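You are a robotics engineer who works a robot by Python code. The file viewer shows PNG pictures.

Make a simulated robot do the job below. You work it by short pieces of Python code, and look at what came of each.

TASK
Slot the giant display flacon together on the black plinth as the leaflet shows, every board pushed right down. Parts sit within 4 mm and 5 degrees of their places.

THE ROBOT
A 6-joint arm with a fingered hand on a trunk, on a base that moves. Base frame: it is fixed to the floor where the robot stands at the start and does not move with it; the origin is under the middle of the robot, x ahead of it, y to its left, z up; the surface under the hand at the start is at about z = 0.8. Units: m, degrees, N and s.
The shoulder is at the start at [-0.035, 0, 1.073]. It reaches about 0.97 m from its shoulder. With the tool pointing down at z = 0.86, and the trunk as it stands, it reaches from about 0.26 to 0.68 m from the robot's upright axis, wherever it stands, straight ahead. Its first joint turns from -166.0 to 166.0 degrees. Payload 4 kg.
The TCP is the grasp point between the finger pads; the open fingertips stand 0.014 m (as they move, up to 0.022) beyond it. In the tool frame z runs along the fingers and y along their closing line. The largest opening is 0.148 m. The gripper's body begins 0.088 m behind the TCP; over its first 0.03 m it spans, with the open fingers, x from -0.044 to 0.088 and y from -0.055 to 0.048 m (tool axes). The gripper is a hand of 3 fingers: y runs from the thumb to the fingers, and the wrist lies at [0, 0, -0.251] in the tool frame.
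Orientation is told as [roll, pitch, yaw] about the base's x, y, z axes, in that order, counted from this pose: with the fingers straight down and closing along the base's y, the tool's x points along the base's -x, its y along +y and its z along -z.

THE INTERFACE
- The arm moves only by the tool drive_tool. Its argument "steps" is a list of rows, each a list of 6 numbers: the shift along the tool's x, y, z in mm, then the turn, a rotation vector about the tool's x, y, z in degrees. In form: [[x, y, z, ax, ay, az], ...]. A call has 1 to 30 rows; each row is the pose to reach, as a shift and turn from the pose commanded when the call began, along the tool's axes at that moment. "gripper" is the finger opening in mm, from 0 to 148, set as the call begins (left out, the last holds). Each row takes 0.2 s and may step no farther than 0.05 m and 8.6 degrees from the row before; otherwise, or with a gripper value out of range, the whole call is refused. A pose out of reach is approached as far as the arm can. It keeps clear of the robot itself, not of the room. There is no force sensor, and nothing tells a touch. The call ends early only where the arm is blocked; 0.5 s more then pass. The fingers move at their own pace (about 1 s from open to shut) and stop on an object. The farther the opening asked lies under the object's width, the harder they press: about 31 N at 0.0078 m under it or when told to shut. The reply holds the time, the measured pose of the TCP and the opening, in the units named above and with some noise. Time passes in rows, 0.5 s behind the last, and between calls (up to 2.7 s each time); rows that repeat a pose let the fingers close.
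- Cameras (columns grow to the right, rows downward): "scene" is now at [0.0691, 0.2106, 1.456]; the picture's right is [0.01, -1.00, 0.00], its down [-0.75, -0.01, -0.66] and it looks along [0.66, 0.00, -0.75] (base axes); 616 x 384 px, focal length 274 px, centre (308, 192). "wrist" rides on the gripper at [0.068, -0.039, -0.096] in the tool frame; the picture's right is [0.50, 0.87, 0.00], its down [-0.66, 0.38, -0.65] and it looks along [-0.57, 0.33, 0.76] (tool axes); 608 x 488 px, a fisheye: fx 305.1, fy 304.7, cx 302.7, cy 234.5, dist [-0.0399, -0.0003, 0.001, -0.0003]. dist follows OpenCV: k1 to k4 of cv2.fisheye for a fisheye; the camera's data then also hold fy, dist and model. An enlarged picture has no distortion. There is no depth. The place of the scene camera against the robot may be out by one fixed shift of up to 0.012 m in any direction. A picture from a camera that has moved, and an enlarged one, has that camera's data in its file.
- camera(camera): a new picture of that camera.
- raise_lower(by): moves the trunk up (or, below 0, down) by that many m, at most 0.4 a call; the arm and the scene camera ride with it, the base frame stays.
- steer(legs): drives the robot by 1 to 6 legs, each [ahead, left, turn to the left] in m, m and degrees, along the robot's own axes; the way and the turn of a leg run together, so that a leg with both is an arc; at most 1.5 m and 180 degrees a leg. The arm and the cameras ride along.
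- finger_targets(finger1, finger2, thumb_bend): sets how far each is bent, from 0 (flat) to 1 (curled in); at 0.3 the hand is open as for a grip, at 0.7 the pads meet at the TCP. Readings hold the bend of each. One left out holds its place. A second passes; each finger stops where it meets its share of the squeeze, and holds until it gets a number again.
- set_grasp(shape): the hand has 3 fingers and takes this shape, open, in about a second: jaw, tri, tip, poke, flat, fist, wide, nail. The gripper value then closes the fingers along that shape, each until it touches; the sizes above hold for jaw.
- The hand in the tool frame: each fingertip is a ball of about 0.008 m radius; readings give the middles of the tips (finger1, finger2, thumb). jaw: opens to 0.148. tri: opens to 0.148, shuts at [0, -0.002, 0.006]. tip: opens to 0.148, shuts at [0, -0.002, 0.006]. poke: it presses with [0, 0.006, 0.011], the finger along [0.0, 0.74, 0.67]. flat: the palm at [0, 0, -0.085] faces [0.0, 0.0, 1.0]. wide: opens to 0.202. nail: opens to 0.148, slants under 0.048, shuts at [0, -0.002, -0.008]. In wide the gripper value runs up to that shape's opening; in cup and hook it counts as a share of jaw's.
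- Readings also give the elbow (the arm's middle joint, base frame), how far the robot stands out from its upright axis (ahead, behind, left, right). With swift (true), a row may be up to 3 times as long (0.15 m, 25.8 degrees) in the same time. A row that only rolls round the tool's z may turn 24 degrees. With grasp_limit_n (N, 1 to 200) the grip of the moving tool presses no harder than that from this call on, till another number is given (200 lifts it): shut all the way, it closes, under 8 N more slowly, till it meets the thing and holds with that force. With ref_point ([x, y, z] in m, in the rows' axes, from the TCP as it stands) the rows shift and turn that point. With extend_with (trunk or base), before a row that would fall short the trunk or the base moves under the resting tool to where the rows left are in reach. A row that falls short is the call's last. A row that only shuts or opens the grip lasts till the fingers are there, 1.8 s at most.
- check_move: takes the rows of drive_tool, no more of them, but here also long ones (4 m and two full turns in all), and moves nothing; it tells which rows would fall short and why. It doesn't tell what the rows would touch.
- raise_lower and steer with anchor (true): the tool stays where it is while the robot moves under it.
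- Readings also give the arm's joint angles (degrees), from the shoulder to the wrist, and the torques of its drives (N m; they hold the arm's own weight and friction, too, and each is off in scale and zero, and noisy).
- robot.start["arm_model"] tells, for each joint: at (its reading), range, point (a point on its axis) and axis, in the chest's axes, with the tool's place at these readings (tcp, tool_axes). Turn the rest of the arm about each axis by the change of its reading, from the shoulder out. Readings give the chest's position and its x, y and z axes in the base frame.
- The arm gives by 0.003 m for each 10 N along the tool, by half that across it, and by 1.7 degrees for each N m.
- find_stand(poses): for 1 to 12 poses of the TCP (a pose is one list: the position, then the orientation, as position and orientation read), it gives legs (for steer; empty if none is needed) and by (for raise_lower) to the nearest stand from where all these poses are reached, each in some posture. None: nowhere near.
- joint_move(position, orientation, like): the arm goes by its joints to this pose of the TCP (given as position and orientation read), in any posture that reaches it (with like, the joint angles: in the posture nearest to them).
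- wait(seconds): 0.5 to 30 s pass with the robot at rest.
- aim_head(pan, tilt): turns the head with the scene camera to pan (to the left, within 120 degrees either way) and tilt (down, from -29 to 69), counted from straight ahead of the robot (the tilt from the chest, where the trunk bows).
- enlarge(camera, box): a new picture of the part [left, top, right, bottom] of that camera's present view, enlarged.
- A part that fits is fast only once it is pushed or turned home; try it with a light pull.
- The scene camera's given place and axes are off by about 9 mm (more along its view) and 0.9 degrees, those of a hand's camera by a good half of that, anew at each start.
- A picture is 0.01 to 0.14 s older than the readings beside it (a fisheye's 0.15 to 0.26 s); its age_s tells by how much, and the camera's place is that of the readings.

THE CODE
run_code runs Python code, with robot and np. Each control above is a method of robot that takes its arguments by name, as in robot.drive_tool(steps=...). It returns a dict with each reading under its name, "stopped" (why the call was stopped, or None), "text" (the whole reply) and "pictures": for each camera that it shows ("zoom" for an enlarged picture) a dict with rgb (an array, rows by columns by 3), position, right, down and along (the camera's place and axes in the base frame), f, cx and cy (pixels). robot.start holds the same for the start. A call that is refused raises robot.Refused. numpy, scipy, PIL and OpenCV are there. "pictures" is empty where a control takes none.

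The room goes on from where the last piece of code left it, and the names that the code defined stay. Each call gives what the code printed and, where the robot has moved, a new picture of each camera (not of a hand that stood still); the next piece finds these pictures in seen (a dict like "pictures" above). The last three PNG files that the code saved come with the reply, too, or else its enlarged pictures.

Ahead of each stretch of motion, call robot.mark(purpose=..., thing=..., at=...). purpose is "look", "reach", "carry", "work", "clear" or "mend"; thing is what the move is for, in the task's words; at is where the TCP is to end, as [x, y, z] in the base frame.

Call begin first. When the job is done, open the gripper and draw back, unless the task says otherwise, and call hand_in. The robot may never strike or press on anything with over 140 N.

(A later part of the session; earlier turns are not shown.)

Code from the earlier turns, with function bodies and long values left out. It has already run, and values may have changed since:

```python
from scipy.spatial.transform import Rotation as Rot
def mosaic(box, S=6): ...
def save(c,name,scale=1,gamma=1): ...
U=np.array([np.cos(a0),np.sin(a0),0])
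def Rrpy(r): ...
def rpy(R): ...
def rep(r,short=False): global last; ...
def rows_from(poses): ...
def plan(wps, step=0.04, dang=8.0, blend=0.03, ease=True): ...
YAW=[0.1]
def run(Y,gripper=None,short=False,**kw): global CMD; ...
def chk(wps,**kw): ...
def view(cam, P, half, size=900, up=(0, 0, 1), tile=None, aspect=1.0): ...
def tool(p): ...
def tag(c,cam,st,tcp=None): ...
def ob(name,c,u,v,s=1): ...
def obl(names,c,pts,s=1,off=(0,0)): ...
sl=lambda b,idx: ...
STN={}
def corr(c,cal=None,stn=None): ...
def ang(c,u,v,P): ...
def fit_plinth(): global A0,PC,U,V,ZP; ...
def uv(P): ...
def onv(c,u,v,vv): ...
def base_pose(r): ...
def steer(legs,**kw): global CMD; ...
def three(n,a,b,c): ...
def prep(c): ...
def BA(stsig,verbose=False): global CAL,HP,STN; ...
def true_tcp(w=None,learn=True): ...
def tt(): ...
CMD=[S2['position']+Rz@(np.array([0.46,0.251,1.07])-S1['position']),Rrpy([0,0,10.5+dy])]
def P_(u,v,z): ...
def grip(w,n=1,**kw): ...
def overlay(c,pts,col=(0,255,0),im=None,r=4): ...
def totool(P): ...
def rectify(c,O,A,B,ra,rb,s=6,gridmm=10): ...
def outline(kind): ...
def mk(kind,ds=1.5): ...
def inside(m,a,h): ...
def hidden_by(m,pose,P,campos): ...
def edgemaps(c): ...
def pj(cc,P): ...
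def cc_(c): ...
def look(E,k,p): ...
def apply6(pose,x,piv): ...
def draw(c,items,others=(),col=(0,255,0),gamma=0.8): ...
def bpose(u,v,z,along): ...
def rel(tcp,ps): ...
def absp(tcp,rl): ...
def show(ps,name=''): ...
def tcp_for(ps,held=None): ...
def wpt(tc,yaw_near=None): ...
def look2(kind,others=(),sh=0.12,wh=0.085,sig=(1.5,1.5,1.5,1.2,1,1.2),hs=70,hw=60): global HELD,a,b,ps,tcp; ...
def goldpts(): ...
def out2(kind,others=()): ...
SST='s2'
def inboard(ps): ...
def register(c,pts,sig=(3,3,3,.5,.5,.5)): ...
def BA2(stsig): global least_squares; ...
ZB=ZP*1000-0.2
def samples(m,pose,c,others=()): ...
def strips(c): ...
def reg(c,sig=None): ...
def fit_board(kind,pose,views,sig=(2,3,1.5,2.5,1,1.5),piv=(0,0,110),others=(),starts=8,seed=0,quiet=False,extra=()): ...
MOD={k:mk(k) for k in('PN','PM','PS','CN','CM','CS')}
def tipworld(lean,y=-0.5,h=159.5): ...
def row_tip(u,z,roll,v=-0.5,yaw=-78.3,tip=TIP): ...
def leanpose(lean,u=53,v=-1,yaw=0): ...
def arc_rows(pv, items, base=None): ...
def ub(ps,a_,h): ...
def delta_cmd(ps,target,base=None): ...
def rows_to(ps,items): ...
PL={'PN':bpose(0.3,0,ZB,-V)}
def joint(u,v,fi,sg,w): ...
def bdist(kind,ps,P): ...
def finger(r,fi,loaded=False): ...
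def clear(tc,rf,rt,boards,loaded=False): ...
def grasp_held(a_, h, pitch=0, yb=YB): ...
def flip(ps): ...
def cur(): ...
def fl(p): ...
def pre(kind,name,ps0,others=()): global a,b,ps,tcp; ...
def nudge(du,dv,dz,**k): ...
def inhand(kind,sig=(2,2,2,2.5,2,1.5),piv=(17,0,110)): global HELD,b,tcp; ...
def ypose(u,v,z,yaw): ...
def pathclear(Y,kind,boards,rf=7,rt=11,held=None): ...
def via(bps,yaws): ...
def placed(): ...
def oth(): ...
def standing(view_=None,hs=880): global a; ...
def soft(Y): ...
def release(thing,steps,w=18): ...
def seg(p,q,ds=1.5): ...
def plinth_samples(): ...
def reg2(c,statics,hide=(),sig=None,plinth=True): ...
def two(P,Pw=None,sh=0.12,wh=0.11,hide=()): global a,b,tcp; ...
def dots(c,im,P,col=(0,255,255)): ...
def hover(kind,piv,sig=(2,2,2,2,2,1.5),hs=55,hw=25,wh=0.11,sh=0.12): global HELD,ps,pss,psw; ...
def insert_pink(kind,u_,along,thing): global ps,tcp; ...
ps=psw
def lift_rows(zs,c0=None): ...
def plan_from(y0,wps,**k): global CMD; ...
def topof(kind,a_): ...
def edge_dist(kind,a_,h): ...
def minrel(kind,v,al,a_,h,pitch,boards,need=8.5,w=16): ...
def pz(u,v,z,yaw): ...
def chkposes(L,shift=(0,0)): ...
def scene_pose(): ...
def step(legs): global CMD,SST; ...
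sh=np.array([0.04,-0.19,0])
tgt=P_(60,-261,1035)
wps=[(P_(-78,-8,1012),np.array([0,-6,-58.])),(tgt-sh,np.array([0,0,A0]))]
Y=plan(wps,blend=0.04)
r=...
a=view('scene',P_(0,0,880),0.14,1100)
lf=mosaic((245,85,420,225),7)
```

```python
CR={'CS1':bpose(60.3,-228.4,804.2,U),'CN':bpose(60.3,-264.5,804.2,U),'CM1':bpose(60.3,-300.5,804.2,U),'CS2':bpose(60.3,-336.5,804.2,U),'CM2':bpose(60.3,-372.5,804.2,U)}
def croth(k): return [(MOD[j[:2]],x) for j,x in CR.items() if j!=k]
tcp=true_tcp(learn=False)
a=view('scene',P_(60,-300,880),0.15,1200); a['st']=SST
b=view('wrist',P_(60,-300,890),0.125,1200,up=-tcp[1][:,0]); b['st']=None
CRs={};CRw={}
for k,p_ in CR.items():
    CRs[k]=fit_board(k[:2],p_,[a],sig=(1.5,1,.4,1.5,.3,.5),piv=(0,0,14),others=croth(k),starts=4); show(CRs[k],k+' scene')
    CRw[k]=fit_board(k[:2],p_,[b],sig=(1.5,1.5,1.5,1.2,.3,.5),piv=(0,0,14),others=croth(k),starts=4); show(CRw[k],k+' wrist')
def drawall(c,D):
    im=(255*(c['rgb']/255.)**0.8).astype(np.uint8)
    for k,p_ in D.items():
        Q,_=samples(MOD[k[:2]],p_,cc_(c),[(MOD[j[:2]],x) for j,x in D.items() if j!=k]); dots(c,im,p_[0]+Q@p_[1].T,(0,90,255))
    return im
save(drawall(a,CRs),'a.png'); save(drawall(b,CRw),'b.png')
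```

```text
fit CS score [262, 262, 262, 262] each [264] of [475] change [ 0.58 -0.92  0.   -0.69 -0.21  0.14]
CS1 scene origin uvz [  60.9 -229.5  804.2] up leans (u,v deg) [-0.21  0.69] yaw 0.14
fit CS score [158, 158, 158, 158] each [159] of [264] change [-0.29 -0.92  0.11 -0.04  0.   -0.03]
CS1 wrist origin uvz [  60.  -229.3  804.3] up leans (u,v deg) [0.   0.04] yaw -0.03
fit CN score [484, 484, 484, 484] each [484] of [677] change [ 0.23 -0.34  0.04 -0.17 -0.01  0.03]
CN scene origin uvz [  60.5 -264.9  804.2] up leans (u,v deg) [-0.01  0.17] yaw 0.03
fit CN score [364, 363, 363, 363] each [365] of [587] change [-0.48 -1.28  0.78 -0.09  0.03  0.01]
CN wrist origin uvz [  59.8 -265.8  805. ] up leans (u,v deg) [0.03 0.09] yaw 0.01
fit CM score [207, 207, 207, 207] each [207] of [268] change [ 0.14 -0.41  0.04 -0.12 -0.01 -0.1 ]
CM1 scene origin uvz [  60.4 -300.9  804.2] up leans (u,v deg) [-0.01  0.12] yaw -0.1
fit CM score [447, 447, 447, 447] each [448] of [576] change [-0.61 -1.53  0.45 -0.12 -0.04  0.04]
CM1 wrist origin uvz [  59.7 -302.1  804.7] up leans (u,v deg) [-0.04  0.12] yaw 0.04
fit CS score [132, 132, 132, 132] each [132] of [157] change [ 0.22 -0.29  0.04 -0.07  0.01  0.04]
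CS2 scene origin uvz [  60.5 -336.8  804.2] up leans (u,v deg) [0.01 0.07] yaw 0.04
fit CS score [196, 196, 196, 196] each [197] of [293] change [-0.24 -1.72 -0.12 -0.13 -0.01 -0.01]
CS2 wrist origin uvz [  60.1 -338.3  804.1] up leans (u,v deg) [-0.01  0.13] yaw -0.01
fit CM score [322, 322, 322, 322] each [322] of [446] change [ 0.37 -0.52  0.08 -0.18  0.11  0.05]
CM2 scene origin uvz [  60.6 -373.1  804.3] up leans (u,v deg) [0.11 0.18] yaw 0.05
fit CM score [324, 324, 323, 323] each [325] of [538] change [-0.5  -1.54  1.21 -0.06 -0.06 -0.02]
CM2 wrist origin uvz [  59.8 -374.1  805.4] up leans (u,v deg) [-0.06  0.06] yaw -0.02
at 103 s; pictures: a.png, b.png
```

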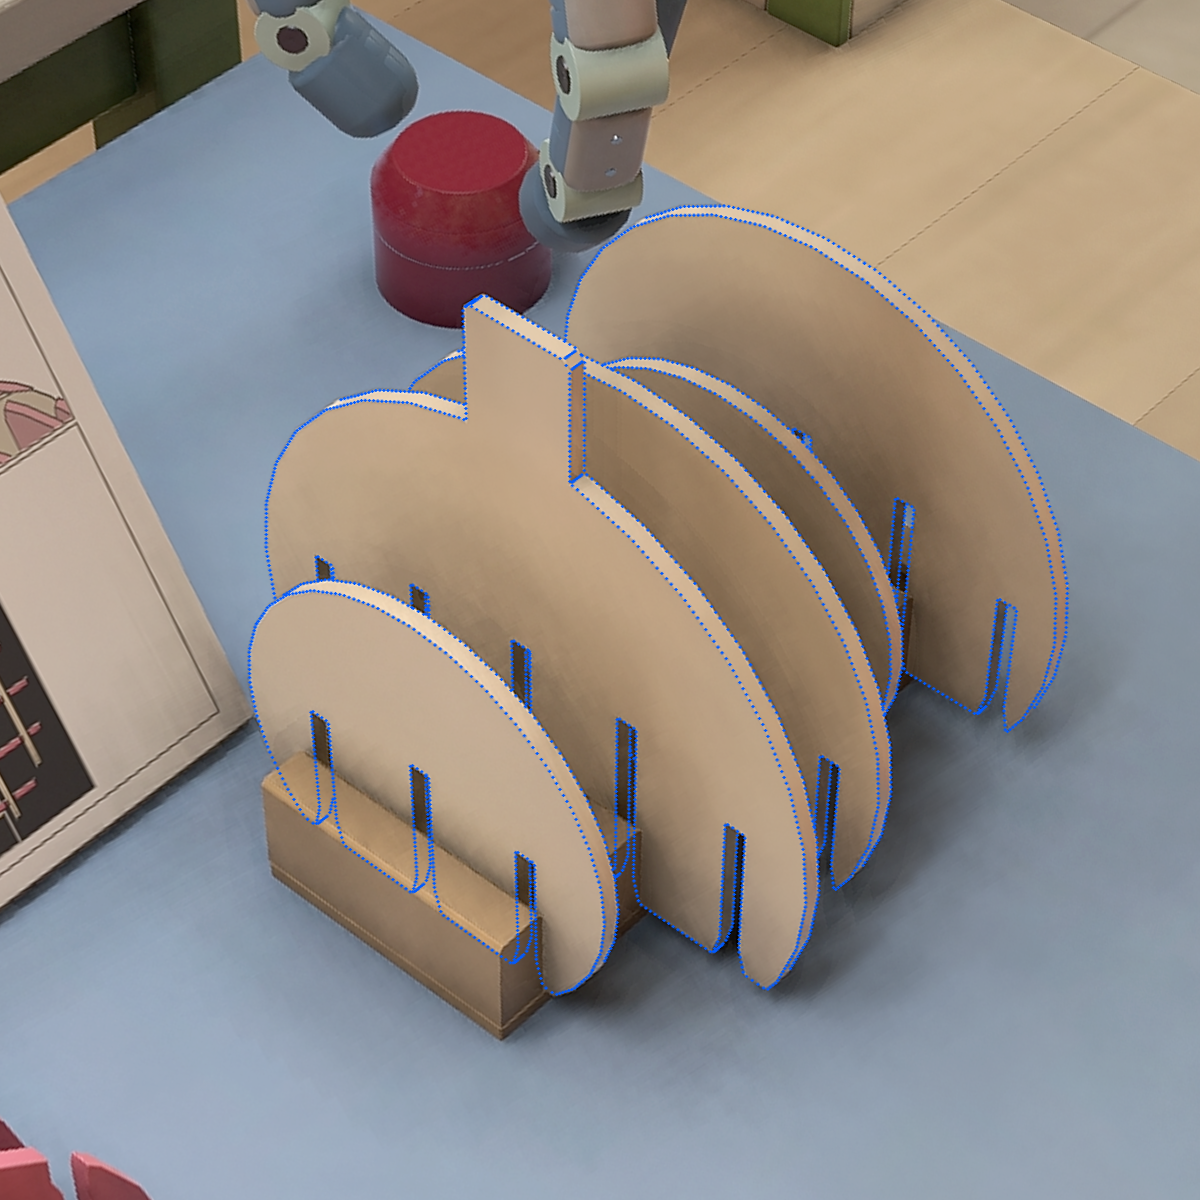

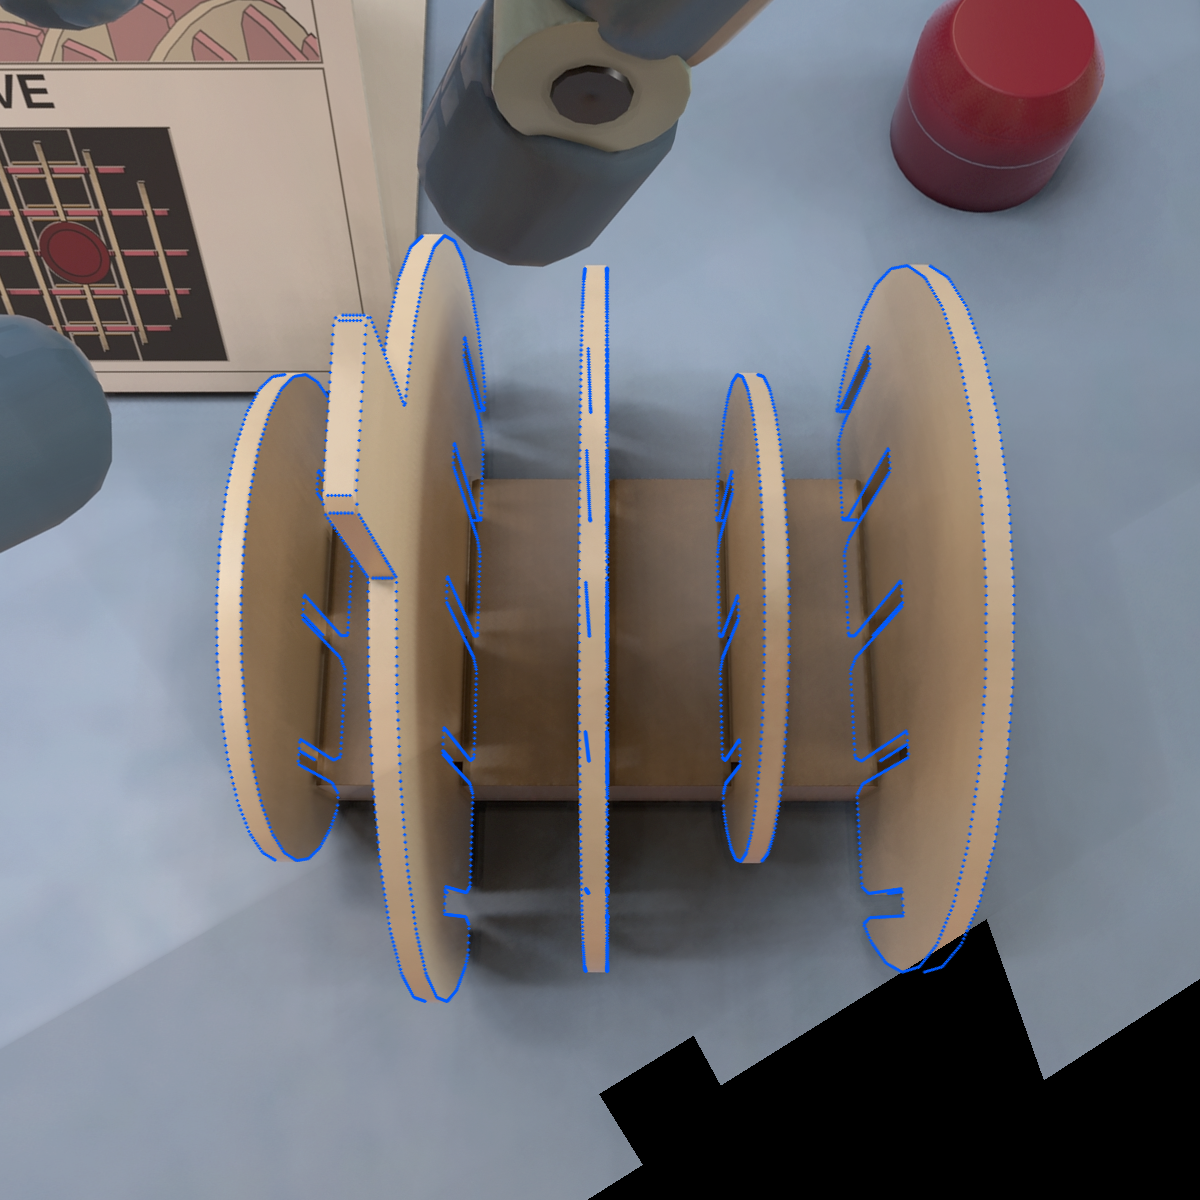

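```python
capviews=[a,b]
for k,v_ in (('CS1',-228.6),('CN',-264.5),('CM1',-300.6),('CS2',-336.6),('CM2',-372.6)): CR[k]=bpose(60.4,v_,804.1,U)
HELD=grasp_held(0,154.5,0,-2.8); tg=tcp_for(CR['CN']); print(uv(tg[0]))
Y=soft(plan([wpt(tg)],step=0.03)); pathclear(Y,None,[(k[:2],p_) for k,p_ in CR.items()],30,30)
robot.mark(purpose='reach',thing='cream neck board',at=fl(tg[0]))
r=run(Y)
pre('CN','CN',CR['CN'],croth('CN'))
```

```text
[  60.4 -261.7  963.9]
clearance board/hand/lowest z: [(0, 43, 0), (0, 22, 0), (0, 9, 0), (0, 9, 0), (0, 9, 0)]
t 104.7 stopped None pos [0.5864, 0.0341, 0.9652] ori [0.0, 0.1, 10.7] | cmd [0.5858 0.0365 0.9639] [ 0.    0.   10.62] d(mm) [ 0.6 -2.4  1.3]
  grip 0.0445 bend [0.58, 0.58, 0.58] tips [[0.0262, 0.0149, 0.006], [-0.0267, 0.0151, 0.0047], [0.0008, -0.0299, 0.006]]
  q [12.1, 26.5, 0.0, 83.5, 2.2, 60.6, -113.9] tau [-0.28, -19.98, -1.04, -6.22, 0.05, -0.15, 0.04] base [0.0615, 0.1475, 0.1] chest [-0.0027, 0.1482, 1.0778]
fit CN score [279, 279, 279, 279] each [281] of [612] change [-0.38 -1.52  0.62 -0.26 -0.07 -0.11]
wrist origin uvz [  60.1 -266.4  804.7] up leans (u,v deg) [-0.07  0.26] yaw -0.11
[[-26.9  16.1 154.8]
 [ 26.   16.5 156.1]
 [ -1.4 -28.6 154.6]]
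fit CN score [400, 400, 400, 400] each [401] of [674] change [ 0.32 -0.26  0.08 -0.13  0.06  0.04]
scene origin uvz [  60.6 -264.9  804.2] up leans (u,v deg) [0.06 0.13] yaw 0.04
at 105 s; pictures: scene, wrist, a.png, b.png
```

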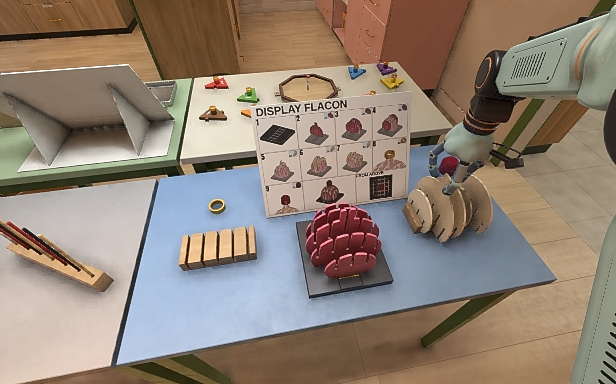

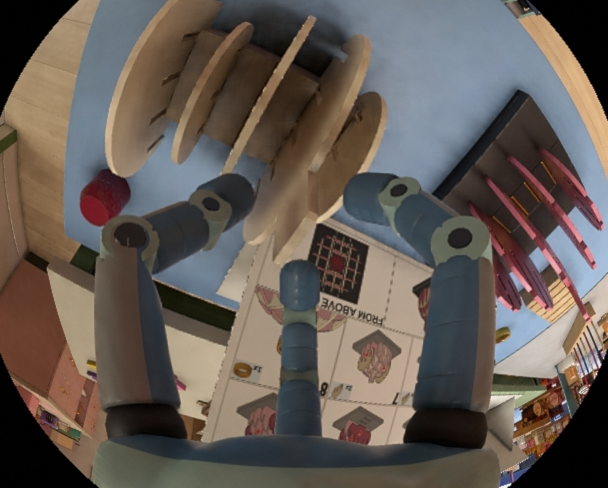

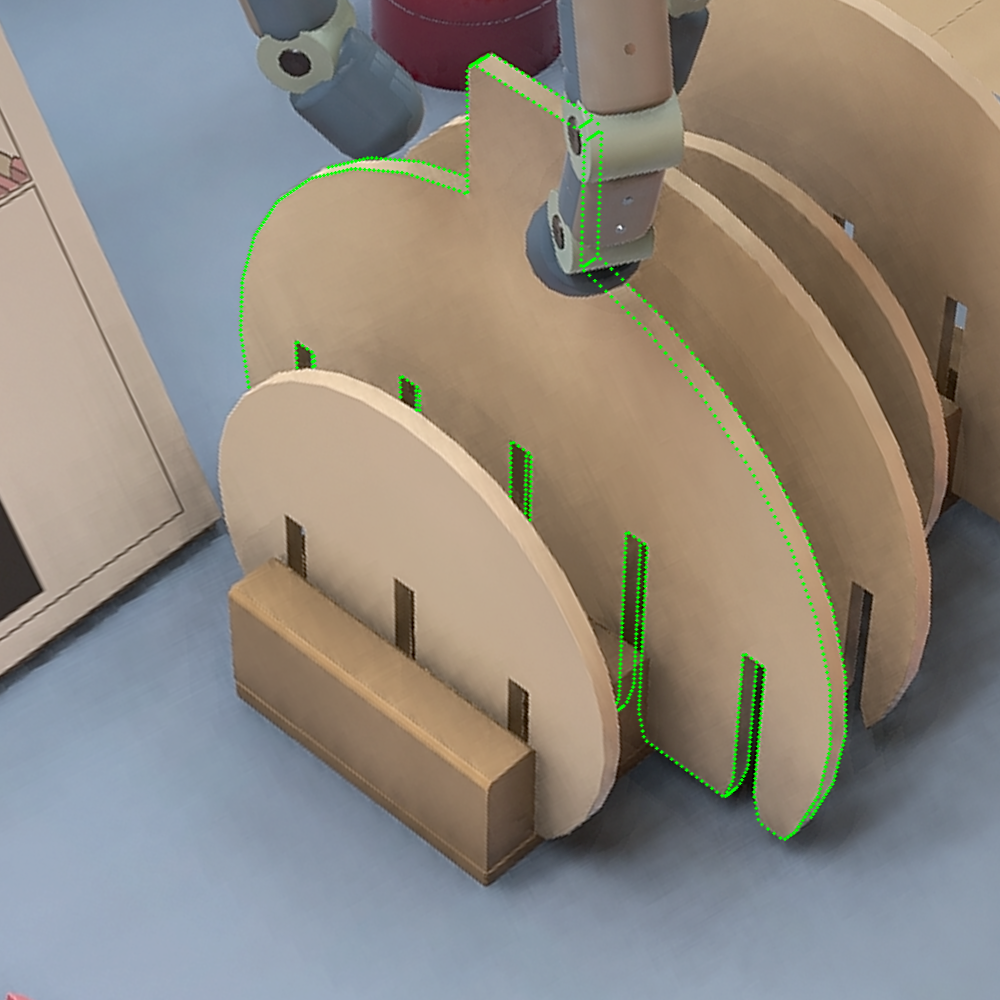

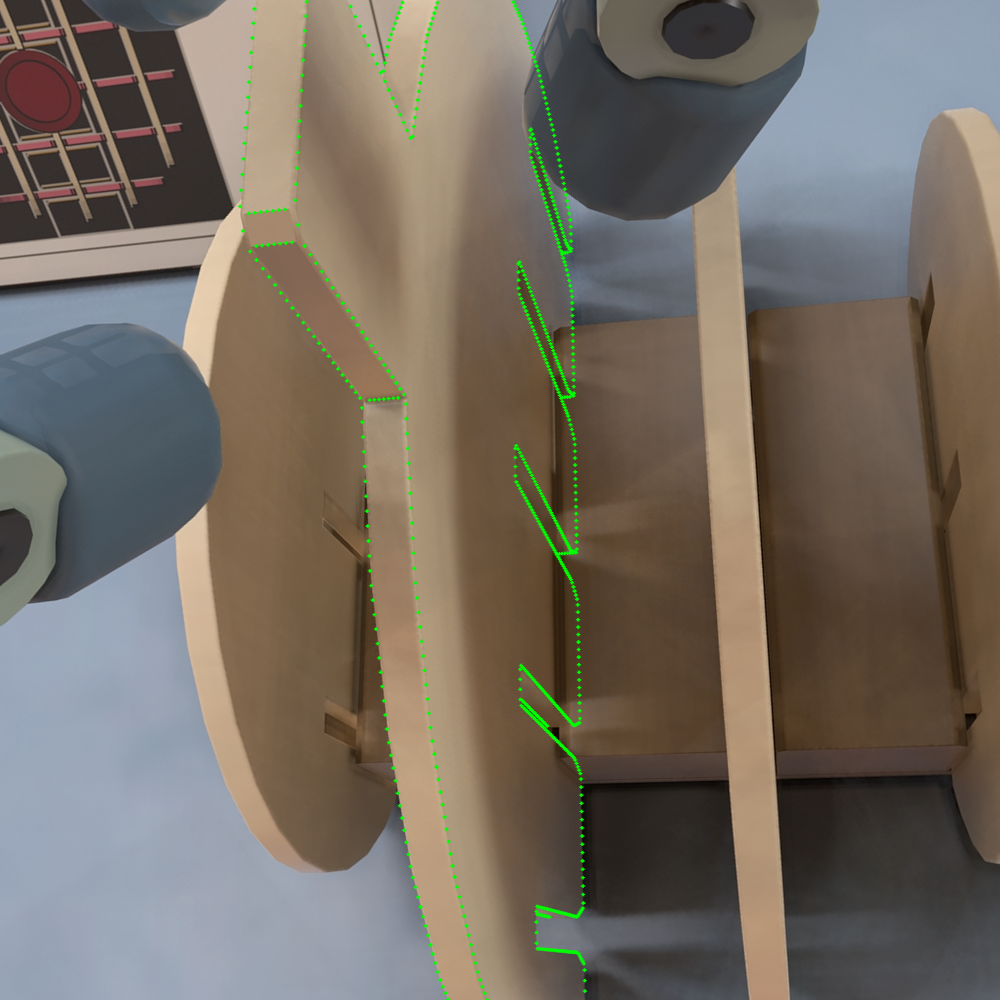

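```python
nudge(0.3,1.8,-0.5)
r=grip(0)
HELD=rel(true_tcp(learn=False),ps)
ps=inhand('CN',piv=(0,0,150))
```

```text
t 105.1 stopped None pos [0.5848, 0.0352, 0.9643] ori [0.0, 0.1, 10.7] | cmd [0.5858 0.0383 0.9634] [ 0.    0.   10.62] d(mm) [-1.  -3.1  0.9]
t 107.2 stopped None pos [0.5848, 0.035, 0.9641] ori [-0.1, 0.2, 10.8] | cmd [0.5858 0.0383 0.9634] [ 0.    0.   10.62] d(mm) [-1.  -3.3  0.7]
  grip 0.0108 bend [0.72, 0.71, 0.68] tips [[0.0036, 0.006, 0.0018], [-0.0057, 0.008, 0.0014], [-0.0006, -0.0073, 0.0039]]
  q [11.9, 26.5, 0.0, 83.7, 2.1, 60.4, -113.6] tau [-0.91, -20.62, -0.71, -5.98, 0.05, -0.13, 0.0] base [0.0615, 0.1475, 0.1] chest [-0.0026, 0.1482, 1.0778]
fit CN score [252, 252, 252, 243] each [256] of [622] change [ 0.72  2.83  2.52 -0.45  0.53 -0.14]
wrist origin uvz [  59.5 -264.7  807.2] up leans (u,v deg) [0.46 0.71] yaw -0.26
[[ -4.3   6.5 155.8]
 [  4.9   8.5 156.2]
 [ -0.   -6.8 153.5]]
at 107 s; pictures: scene, wrist, b.png
```

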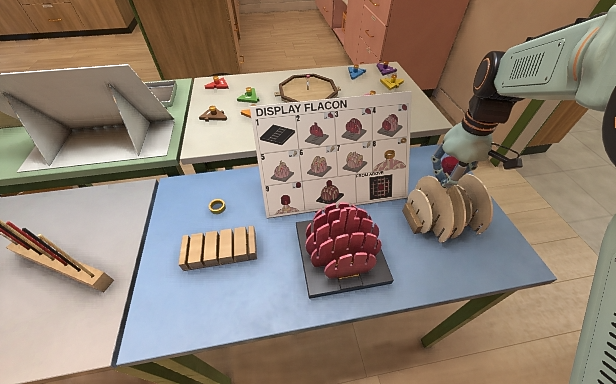

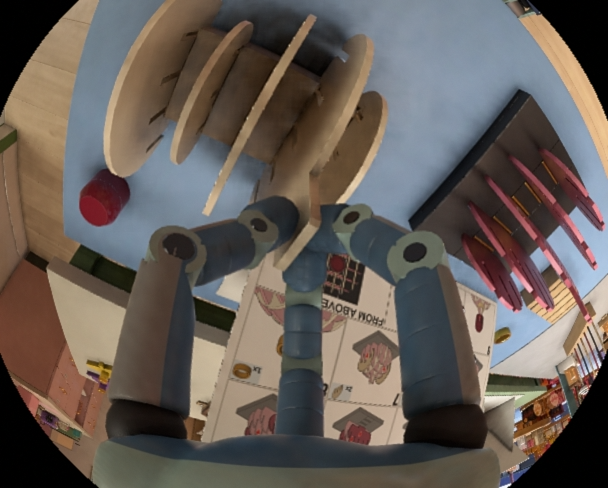

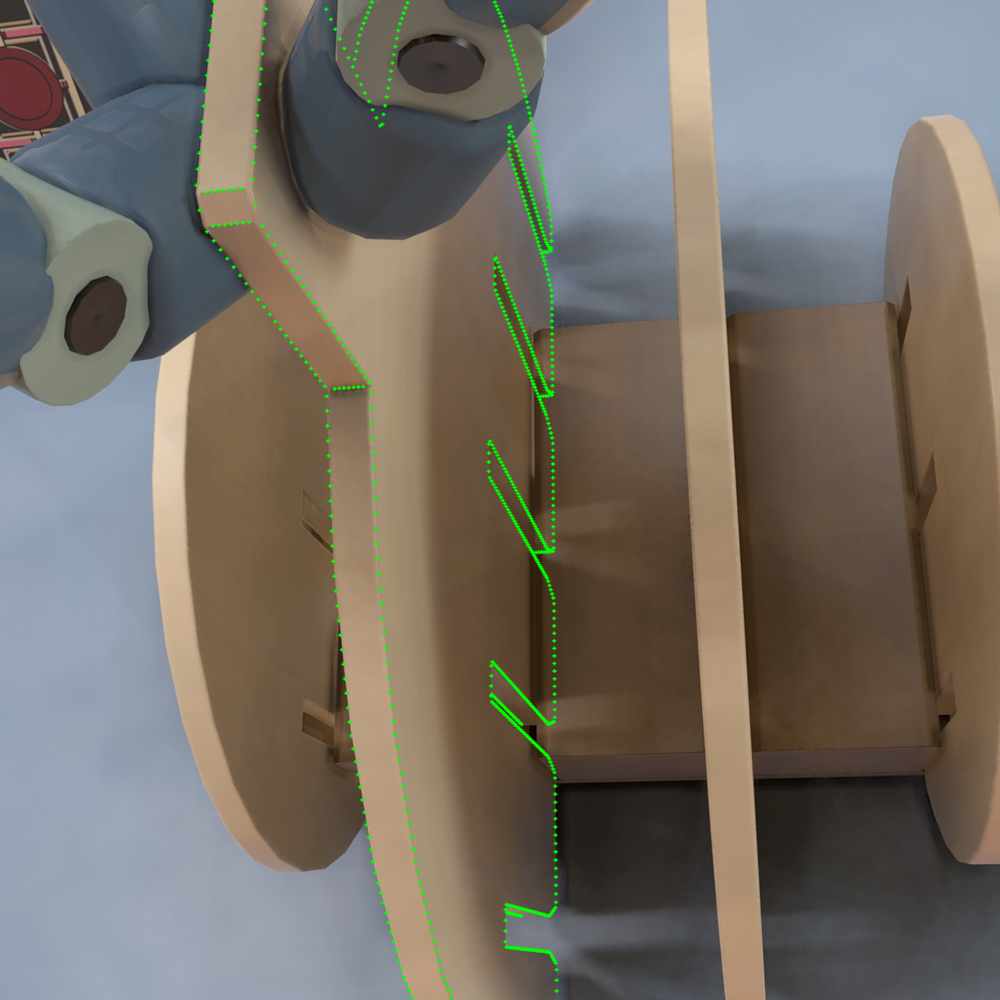

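```python
def rackb(): return [(k[:2],p_) for k,p_ in CR.items()]
src=CR.pop('CN')
HELD_N=grasp_held(0,155,0,-0.8); HELD_N=(HELD_N[0]-np.array([0,0,0.0028]),HELD_N[1])
print('nominal',np.round(HELD_N[0]*1000,1),'measured',np.round(HELD[0]*1000,1))
Y0=lift_rows([0.3,2,10,26,48])
wp=[wpt(tcp_for(p_,HELD_N)) for p_ in (bpose(60,-262,965,U),bpose(8,-40,1020,U),bpose(0,0,996,U))]
Y=np.vstack([Y0,soft(plan_from(Y0[-1],wp,blend=0.06,ease=False))])
pathclear(Y,'CN',placed()+rackb())
print(np.array([uv(y[:3]) for y in Y]))
```

```text
nominal [  0.   -0.8 157.5] measured [  0.1  -2.2 157.5]
clearance board/hand/lowest z: [(28, 33, 806), (28, 33, 806), (28, 36, 809), (28, 44, 819), (28, 60, 837), (28, 84, 863), (29, 120, 900), (39, 156, 936), (60, 189, 964), (77, 214, 979), (101, 222, 988), (86, 202, 997), (59, 186, 1006), (32, 173, 1012), (14, 160, 1001), (10, 155, 996)]
[[  60.7 -259.9  963.7]
 [  60.7 -259.9  965.4]
 [  60.7 -259.9  973.4]
 [  60.7 -259.9  989.4]
 [  60.7 -259.9 1011.4]
 [  60.5 -260.3 1048.8]
 [  59.9 -259.5 1086.2]
 [  55.6 -242.1 1118.1]
 [  48.  -209.9 1135. ]
 [  39.7 -174.6 1144. ]
 [  31.4 -139.1 1152.7]
 [  23.1 -103.7 1161.5]
 [  14.8  -68.1 1169.2]
 [   6.6  -31.7 1170.3]
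 [   2.    -9.  1158.5]
 [   0.     0.8 1153.5]]
at 107 s; pictures: none, as the robot has not moved
```

```python
wp=[wpt(tcp_for(p_,HELD_N)) for p_ in (bpose(60,-262,950,U),bpose(6,-30,1012,U),bpose(0,0,995,U))]
Y=np.vstack([Y0,soft(plan_from(Y0[-1],wp,blend=0.05,ease=False))])
pathclear(Y,'CN',placed()+rackb())
robot.mark(purpose='carry',thing='cream neck board',at=fl(Y[-1][:3]))
r=run(Y); rep(robot.wait(seconds=0.5),True)
hover('CN',(0,0,155),hs=0,hw=10,wh=0.13,sh=0.17)
```

```text
clearance board/hand/lowest z: [(28, 33, 806), (28, 33, 806), (28, 36, 809), (28, 44, 819), (28, 60, 837), (28, 84, 863), (28, 119, 899), (36, 153, 932), (51, 183, 956), (68, 206, 967), (92, 207, 976), (76, 189, 986), (54, 175, 995), (28, 168, 1003), (12, 158, 998), (9, 154, 995)]
t 110.9 stopped None pos [0.4777, 0.2821, 1.1528] ori [-0.1, 0.1, 10.8] | cmd [0.4781 0.2833 1.1525] [ 0.    0.   10.62] d(mm) [-0.4 -1.2  0.3]
  grip 0.0108 bend [0.72, 0.71, 0.68] tips [[0.0037, 0.007, 0.0024], [-0.0057, 0.008, 0.0014], [-0.0006, -0.0073, 0.0039]]
  q [-19.1, 4.1, 0.0, 87.0, -3.3, 79.9, -81.4] tau [-1.21, -15.04, -1.01, -6.38, -0.01, -0.26, -0.02] base [0.0615, 0.1475, 0.1] chest [-0.0025, 0.1482, 1.0778]
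t 111.4 stopped None pos [0.4773, 0.2817, 1.153] ori [0.0, 0.1, 10.8] | cmd [0.4781 0.2833 1.1525] [ 0.    0.   10.62] d(mm) [-0.8 -1.6  0.5]
expected origin uvz [ -1.1  -2.7 996.1] up leans (u,v deg) [0.37 0.62] yaw -0.32
scene reg [ 1.34  0.03  0.66 -0.05  0.1   0.06] score 2054 from 2051 of 2998
wrist reg [ 0.08 -0.64 -1.2   0.1   0.1   0.04] score 1443 from 977 of 2291
fit CN score [362, 362, 362, 362] each [363] of [622] change [-0.18 -0.4  -1.27  0.61 -0.43 -0.4 ]
wrist origin uvz [ -0.1  -1.5 994.8] up leans (u,v deg) [-0.06  0.02] yaw -0.71
fit CN score [505, 505, 505, 505] each [505] of [778] change [ 0.41 -0.32  0.23 -0.09 -0.1   0.1 ]
scene origin uvz [  0.4  -1.9 995.1] up leans (u,v deg) [-0.17  0.12] yaw -0.62
mean origin uvz [  0.1  -1.7 994.9] up leans (u,v deg) [-0.12  0.07] yaw -0.67
tips in board [[-4.5, 7.4, 155.2], [4.9, 8.6, 156.2], [-0.0, -6.8, 153.6]] tcp seen minus cmd [-1.  -1.7 -0.1]
at 111 s; pictures: scene, wrist, a.png, b.png
```

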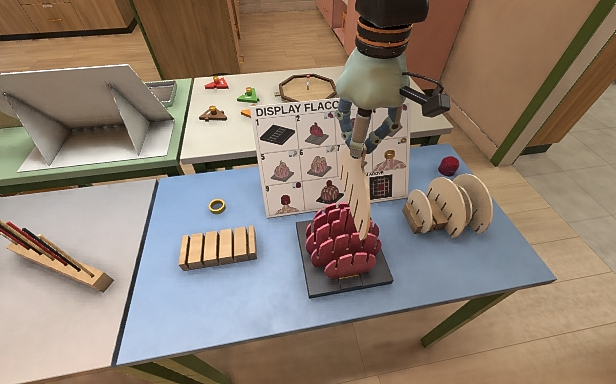

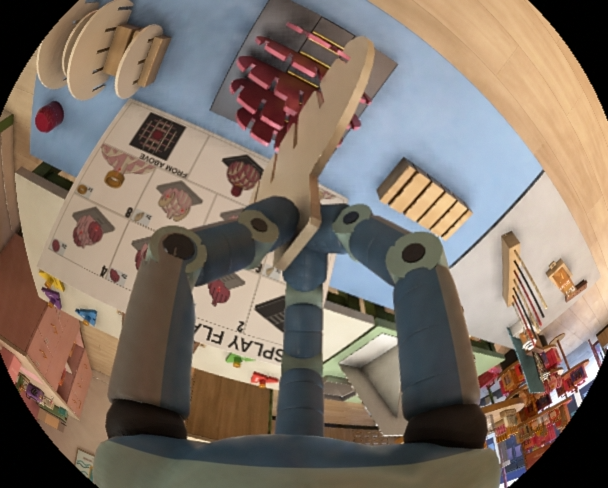

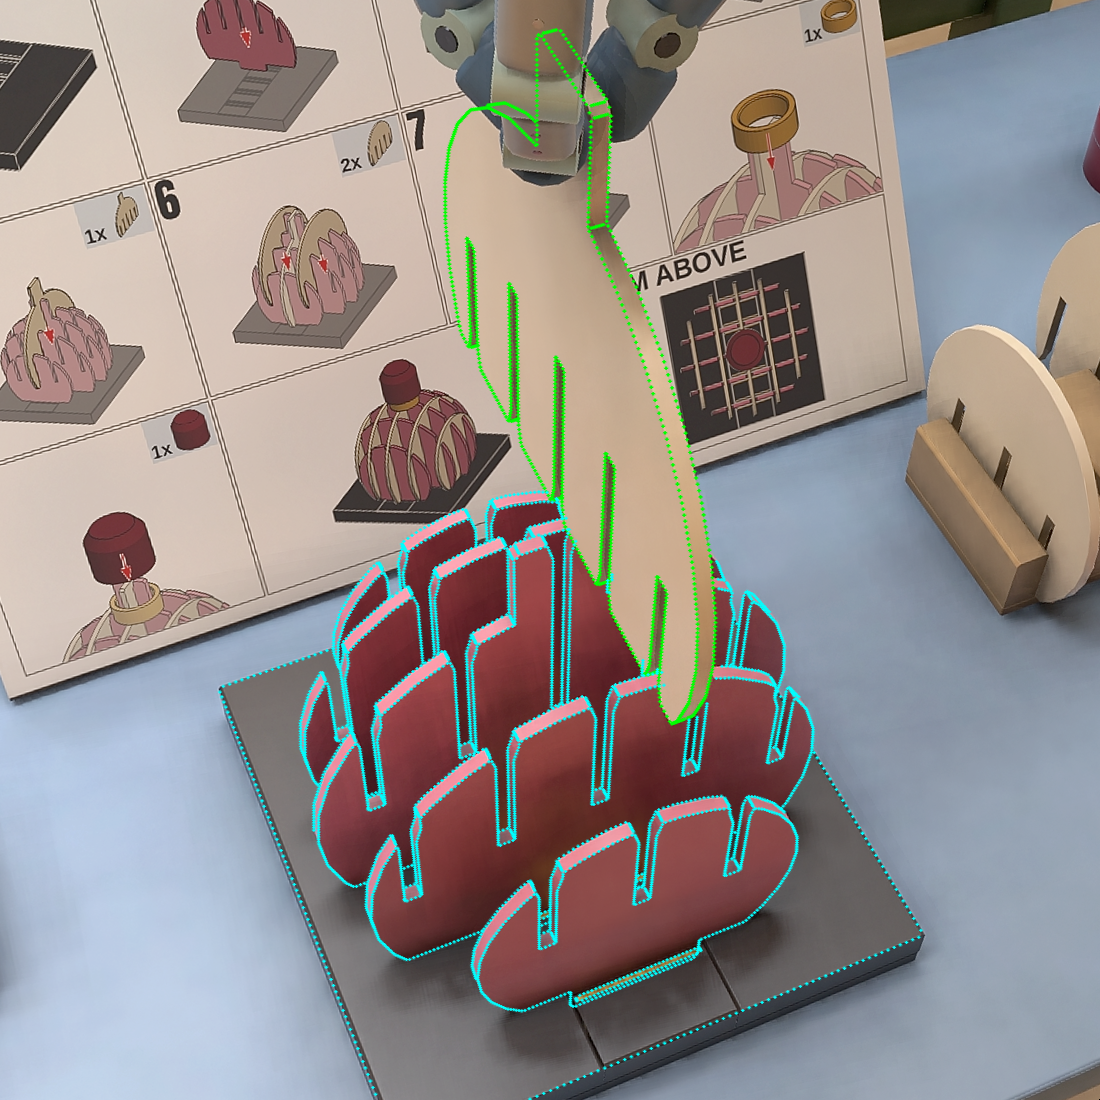

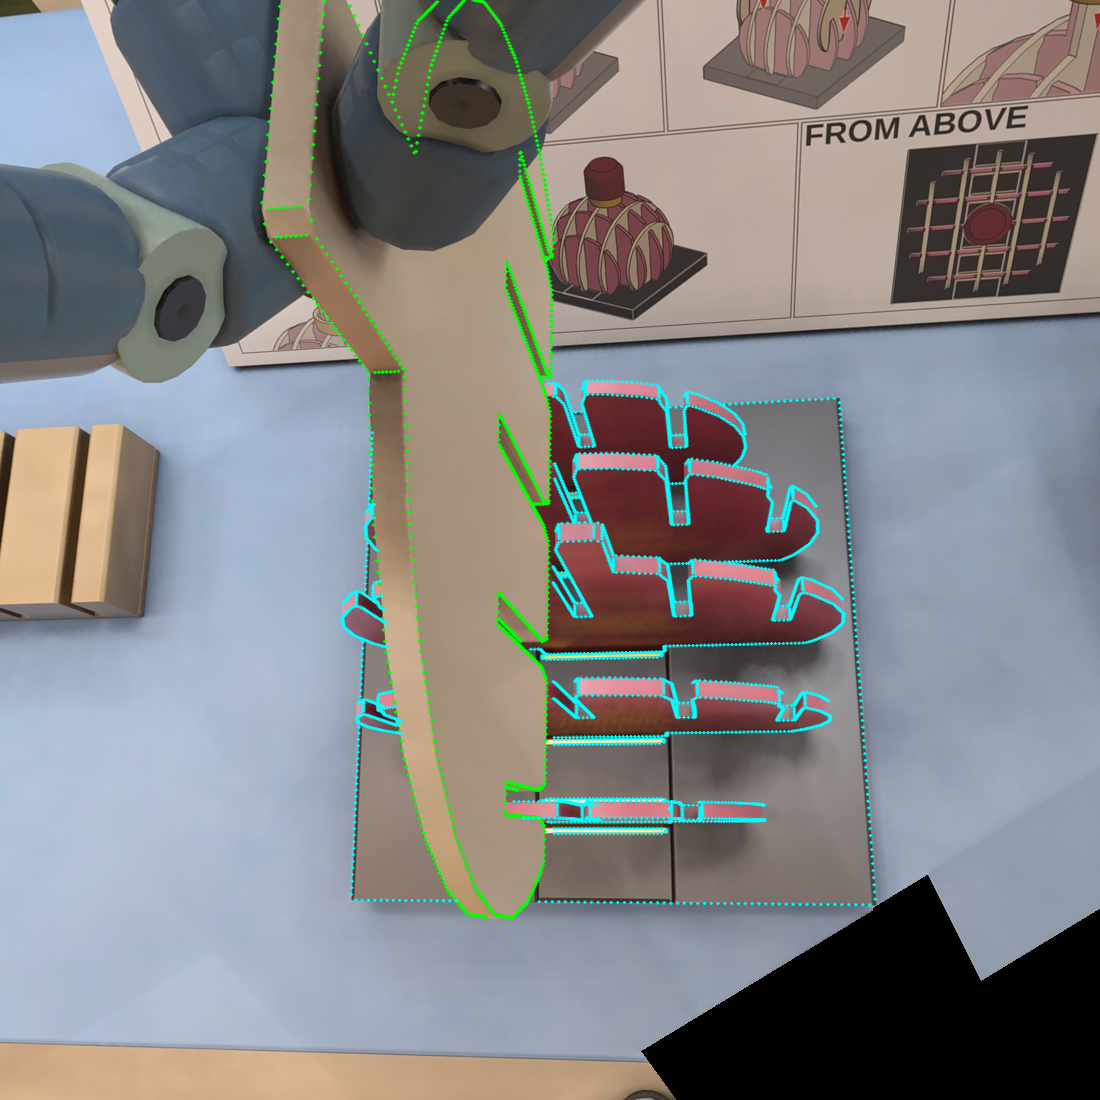

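```python
def lower(kind,v_,along,hs,thing,u_=0.15,piv=(0,0,110),final=None):
    global ps,psw,pss
    Y=rows_to(ps,[bpose(u_,v_,ZB+h,along) for h in hs]); pathclear(Y,kind,placed())
    robot.mark(purpose='carry',thing=thing,at=fl(Y[-1][:3]))
    r=run(Y)
    hover(kind,piv,sig=(1.5,1.5,2,1,1,1),hs=35,hw=30,wh=0.12,sh=0.14)
    return r
r=lower('CN',0,U,(173,170,165,160,154,143,128,113,102,96,90,82,74,71),'cream neck board',piv=(0,0,155))
```

```text
clearance board/hand/lowest z: [(7, 152, 993), (5, 149, 990), (1, 144, 985), (0, 139, 980), (-1, 133, 974), (-1, 122, 963), (-1, 107, 948), (-1, 92, 933), (-1, 81, 922), (-1, 75, 916), (-1, 69, 910), (-2, 61, 902), (-2, 53, 894), (-2, 50, 891)]
t 114.7 stopped None pos [0.4768, 0.2829, 1.0499] ori [0.0, 0.1, 11.2] | cmd [0.4781 0.2849 1.0487] [ 0.07  0.12 11.29] d(mm) [-1.3 -2.   1.2]
  grip 0.0108 bend [0.72, 0.71, 0.68] tips [[0.0037, 0.007, 0.0024], [-0.0057, 0.008, 0.0014], [-0.0006, -0.0073, 0.0039]]
  q [-18.5, 7.4, 0.0, 99.8, -3.4, 63.8, -81.5] tau [-1.42, -15.3, -0.97, -6.09, -0.06, -0.23, -0.01] base [0.0615, 0.1475, 0.1] chest [-0.0026, 0.1482, 1.0778]
expected origin uvz [ -1.5  -0.8 892.2] up leans (u,v deg) [-0.    0.19] yaw -0.21
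scene reg [ 1.36 -0.06  0.49 -0.04  0.1   0.04] score 1995 from 1953 of 2886
wrist reg [ 1.7   0.87 -0.44  0.18  0.08  0.  ] score 1628 from 472 of 2623
fit CN score [270, 270, 270, 270] each [271] of [487] change [ 1.5   0.69  0.21  0.03 -0.06 -0.06]
wrist origin uvz [  0.2  -0.  892.4] up leans (u,v deg) [-0.06  0.15] yaw -0.27
fit CN score [336, 336, 336, 336] each [336] of [557] change [-0.31 -0.03 -0.15  0.05 -0.07  0.08]
scene origin uvz [ -0.1  -0.  892.3] up leans (u,v deg) [-0.13  0.1 ] yaw -0.19
mean origin uvz [  0.1  -0.  892.4] up leans (u,v deg) [-0.1   0.13] yaw -0.23
tips in board [[-4.3, 7.6, 154.7], [5.1, 8.8, 155.6], [0.2, -6.6, 153.1]] tcp seen minus cmd [-0.8 -1.2  0.7]
at 115 s; pictures: scene, wrist, a.png, b.png
```

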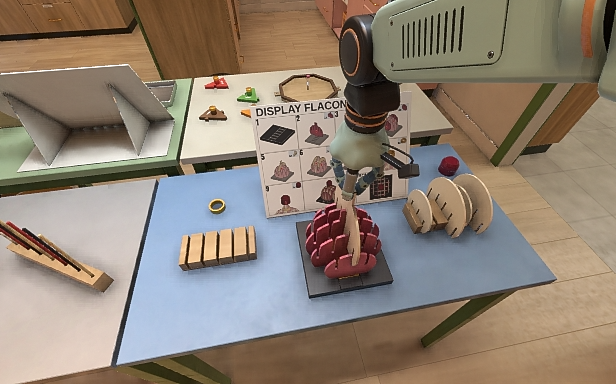

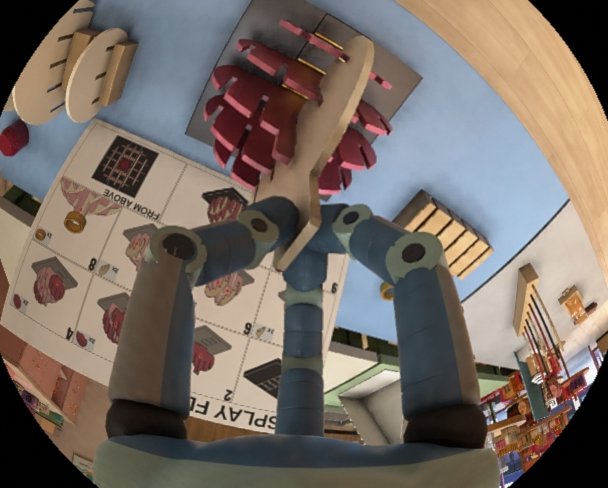

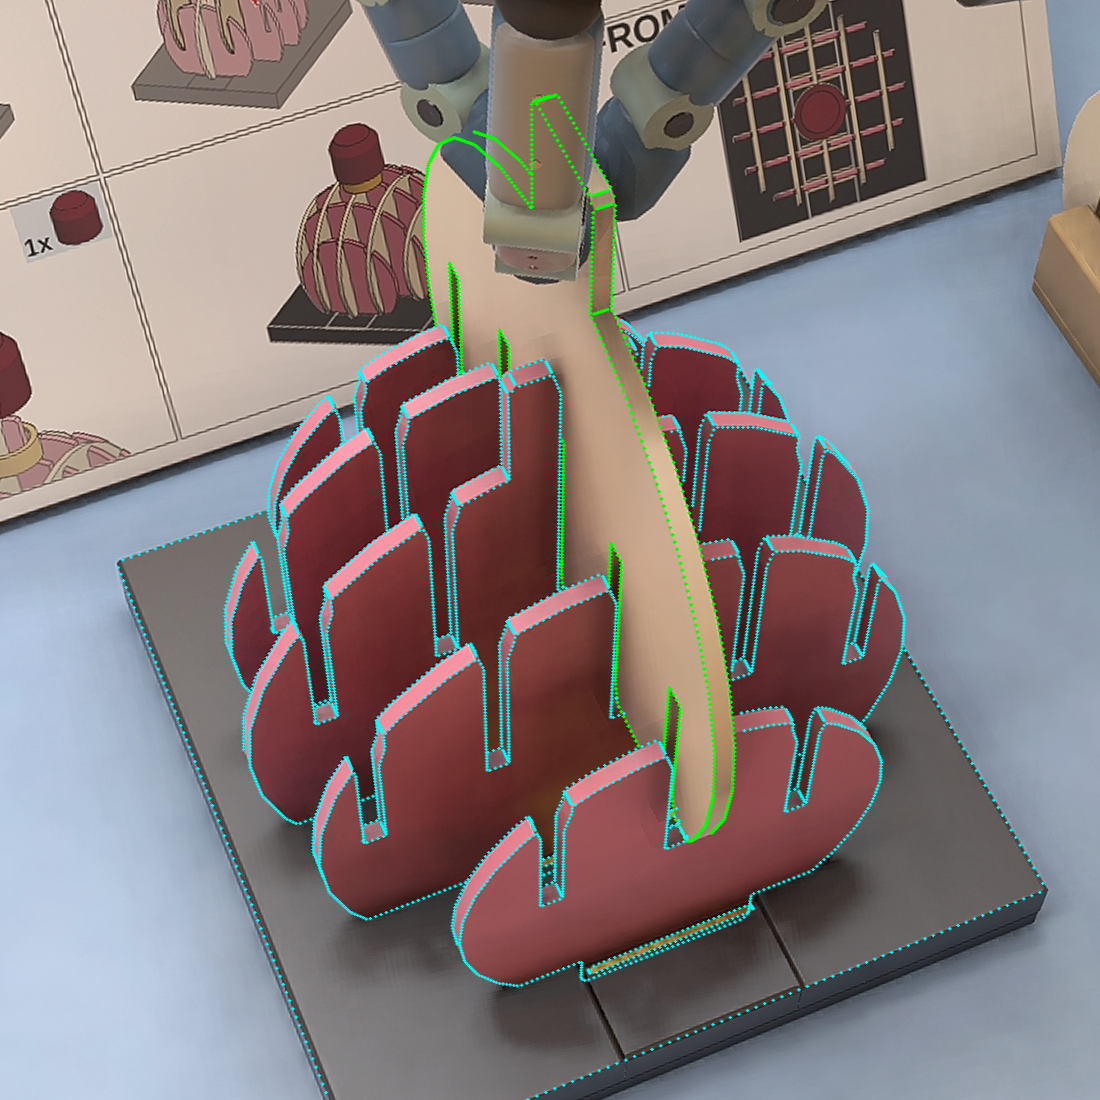

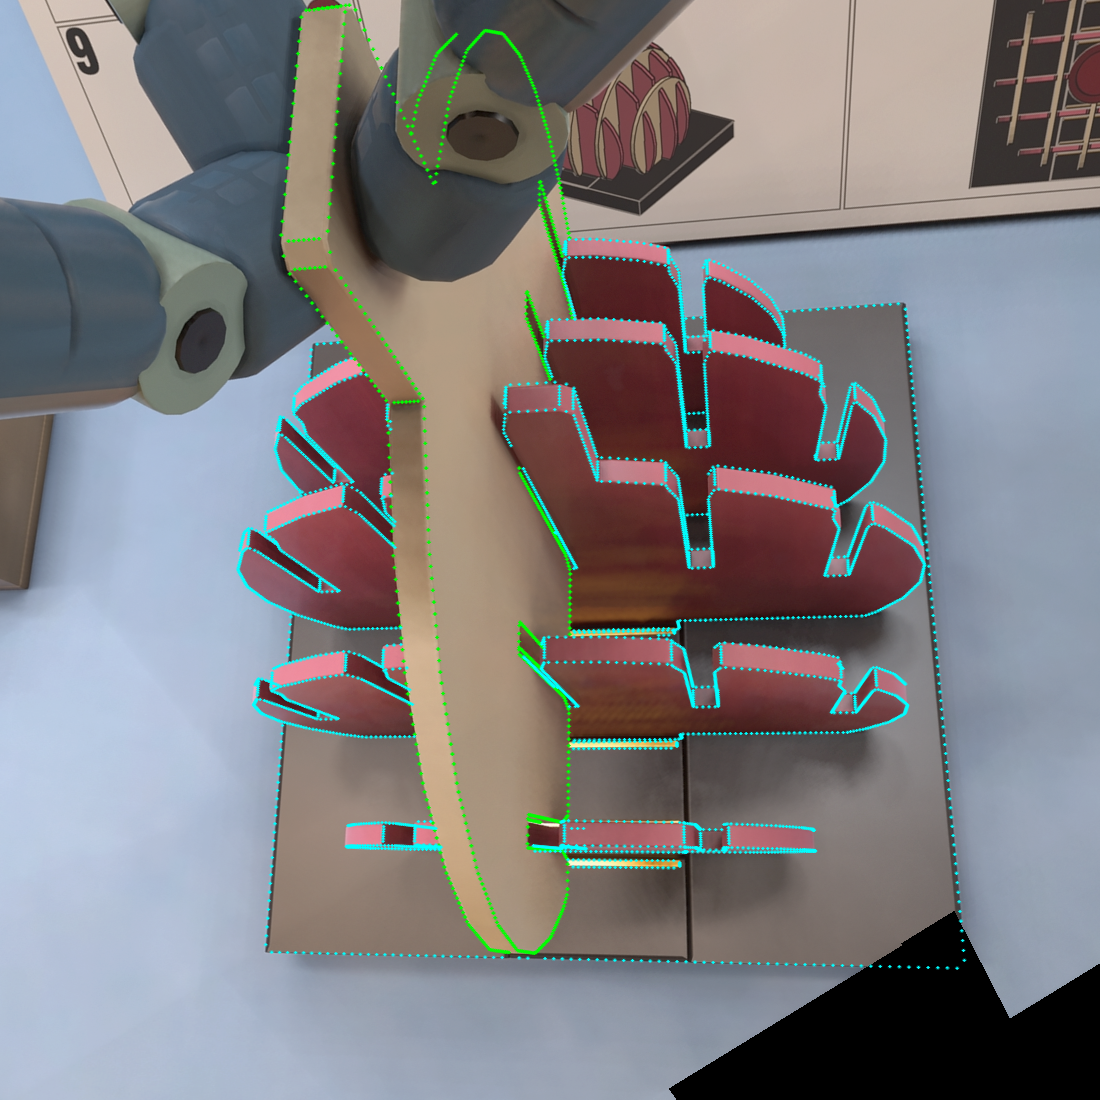

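```python
r=lower('CN',0,U,(70,66,61,56,51,46,41,34,27,22,20),'cream neck board',piv=(0,0,155))
```

```text
clearance board/hand/lowest z: [(-1, 48, 889), (-1, 44, 885), (-2, 39, 880), (-2, 34, 875), (-2, 29, 870), (-2, 24, 865), (-2, 19, 860), (-2, 12, 853), (-2, 5, 846), (-2, 1, 841), (-2, -1, 839)]
t 117.4 stopped None pos [0.4782, 0.2824, 0.9998] ori [-0.1, 0.2, 11.6] | cmd [0.4785 0.2846 0.9965] [ 0.2   0.21 11.52] d(mm) [-0.3 -2.2  3.3]
  grip 0.0109 bend [0.72, 0.71, 0.68] tips [[0.0037, 0.007, 0.0024], [-0.0057, 0.008, 0.0014], [-0.0006, -0.0073, 0.0039]]
  q [-18.1, 10.7, 0.0, 104.1, -3.7, 56.2, -81.9] tau [-2.19, -13.62, -0.76, -4.11, -0.03, -0.19, 0.06] base [0.0615, 0.1475, 0.1] chest [-0.0028, 0.1482, 1.0779]
expected origin uvz [  1.9  -1.5 842.1] up leans (u,v deg) [-0.26  0.37] yaw 0.15
scene reg [ 1.31 -0.09  0.48 -0.03  0.1   0.04] score 1983 from 1886 of 3027
wrist reg [-0.37 -0.35 -0.99  0.2   0.06  0.06] score 1440 from 593 of 2467
fit CN score [183, 183, 183, 183] each [184] of [339] change [-0.45  0.39 -0.97  0.37  0.33 -0.18]
wrist origin uvz [  0.6  -0.1 841.1] up leans (u,v deg) [ 0.06 -0.  ] yaw -0.03
fit CN score [191, 191, 191, 191] each [191] of [360] change [ 0.09 -0.34  0.   -0.18  0.04  0.02]
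scene origin uvz [  0.6  -0.6 841.1] up leans (u,v deg) [0.1  0.18] yaw -0.01
mean origin uvz [  0.6  -0.3 841.1] up leans (u,v deg) [0.08 0.09] yaw -0.02
tips in board [[-4.4, 7.4, 154.7], [5.0, 8.6, 155.7], [0.2, -6.8, 153.2]] tcp seen minus cmd [-0.4 -1.7  1.7]
at 117 s; pictures: scene, wrist, a.png, b.png
```

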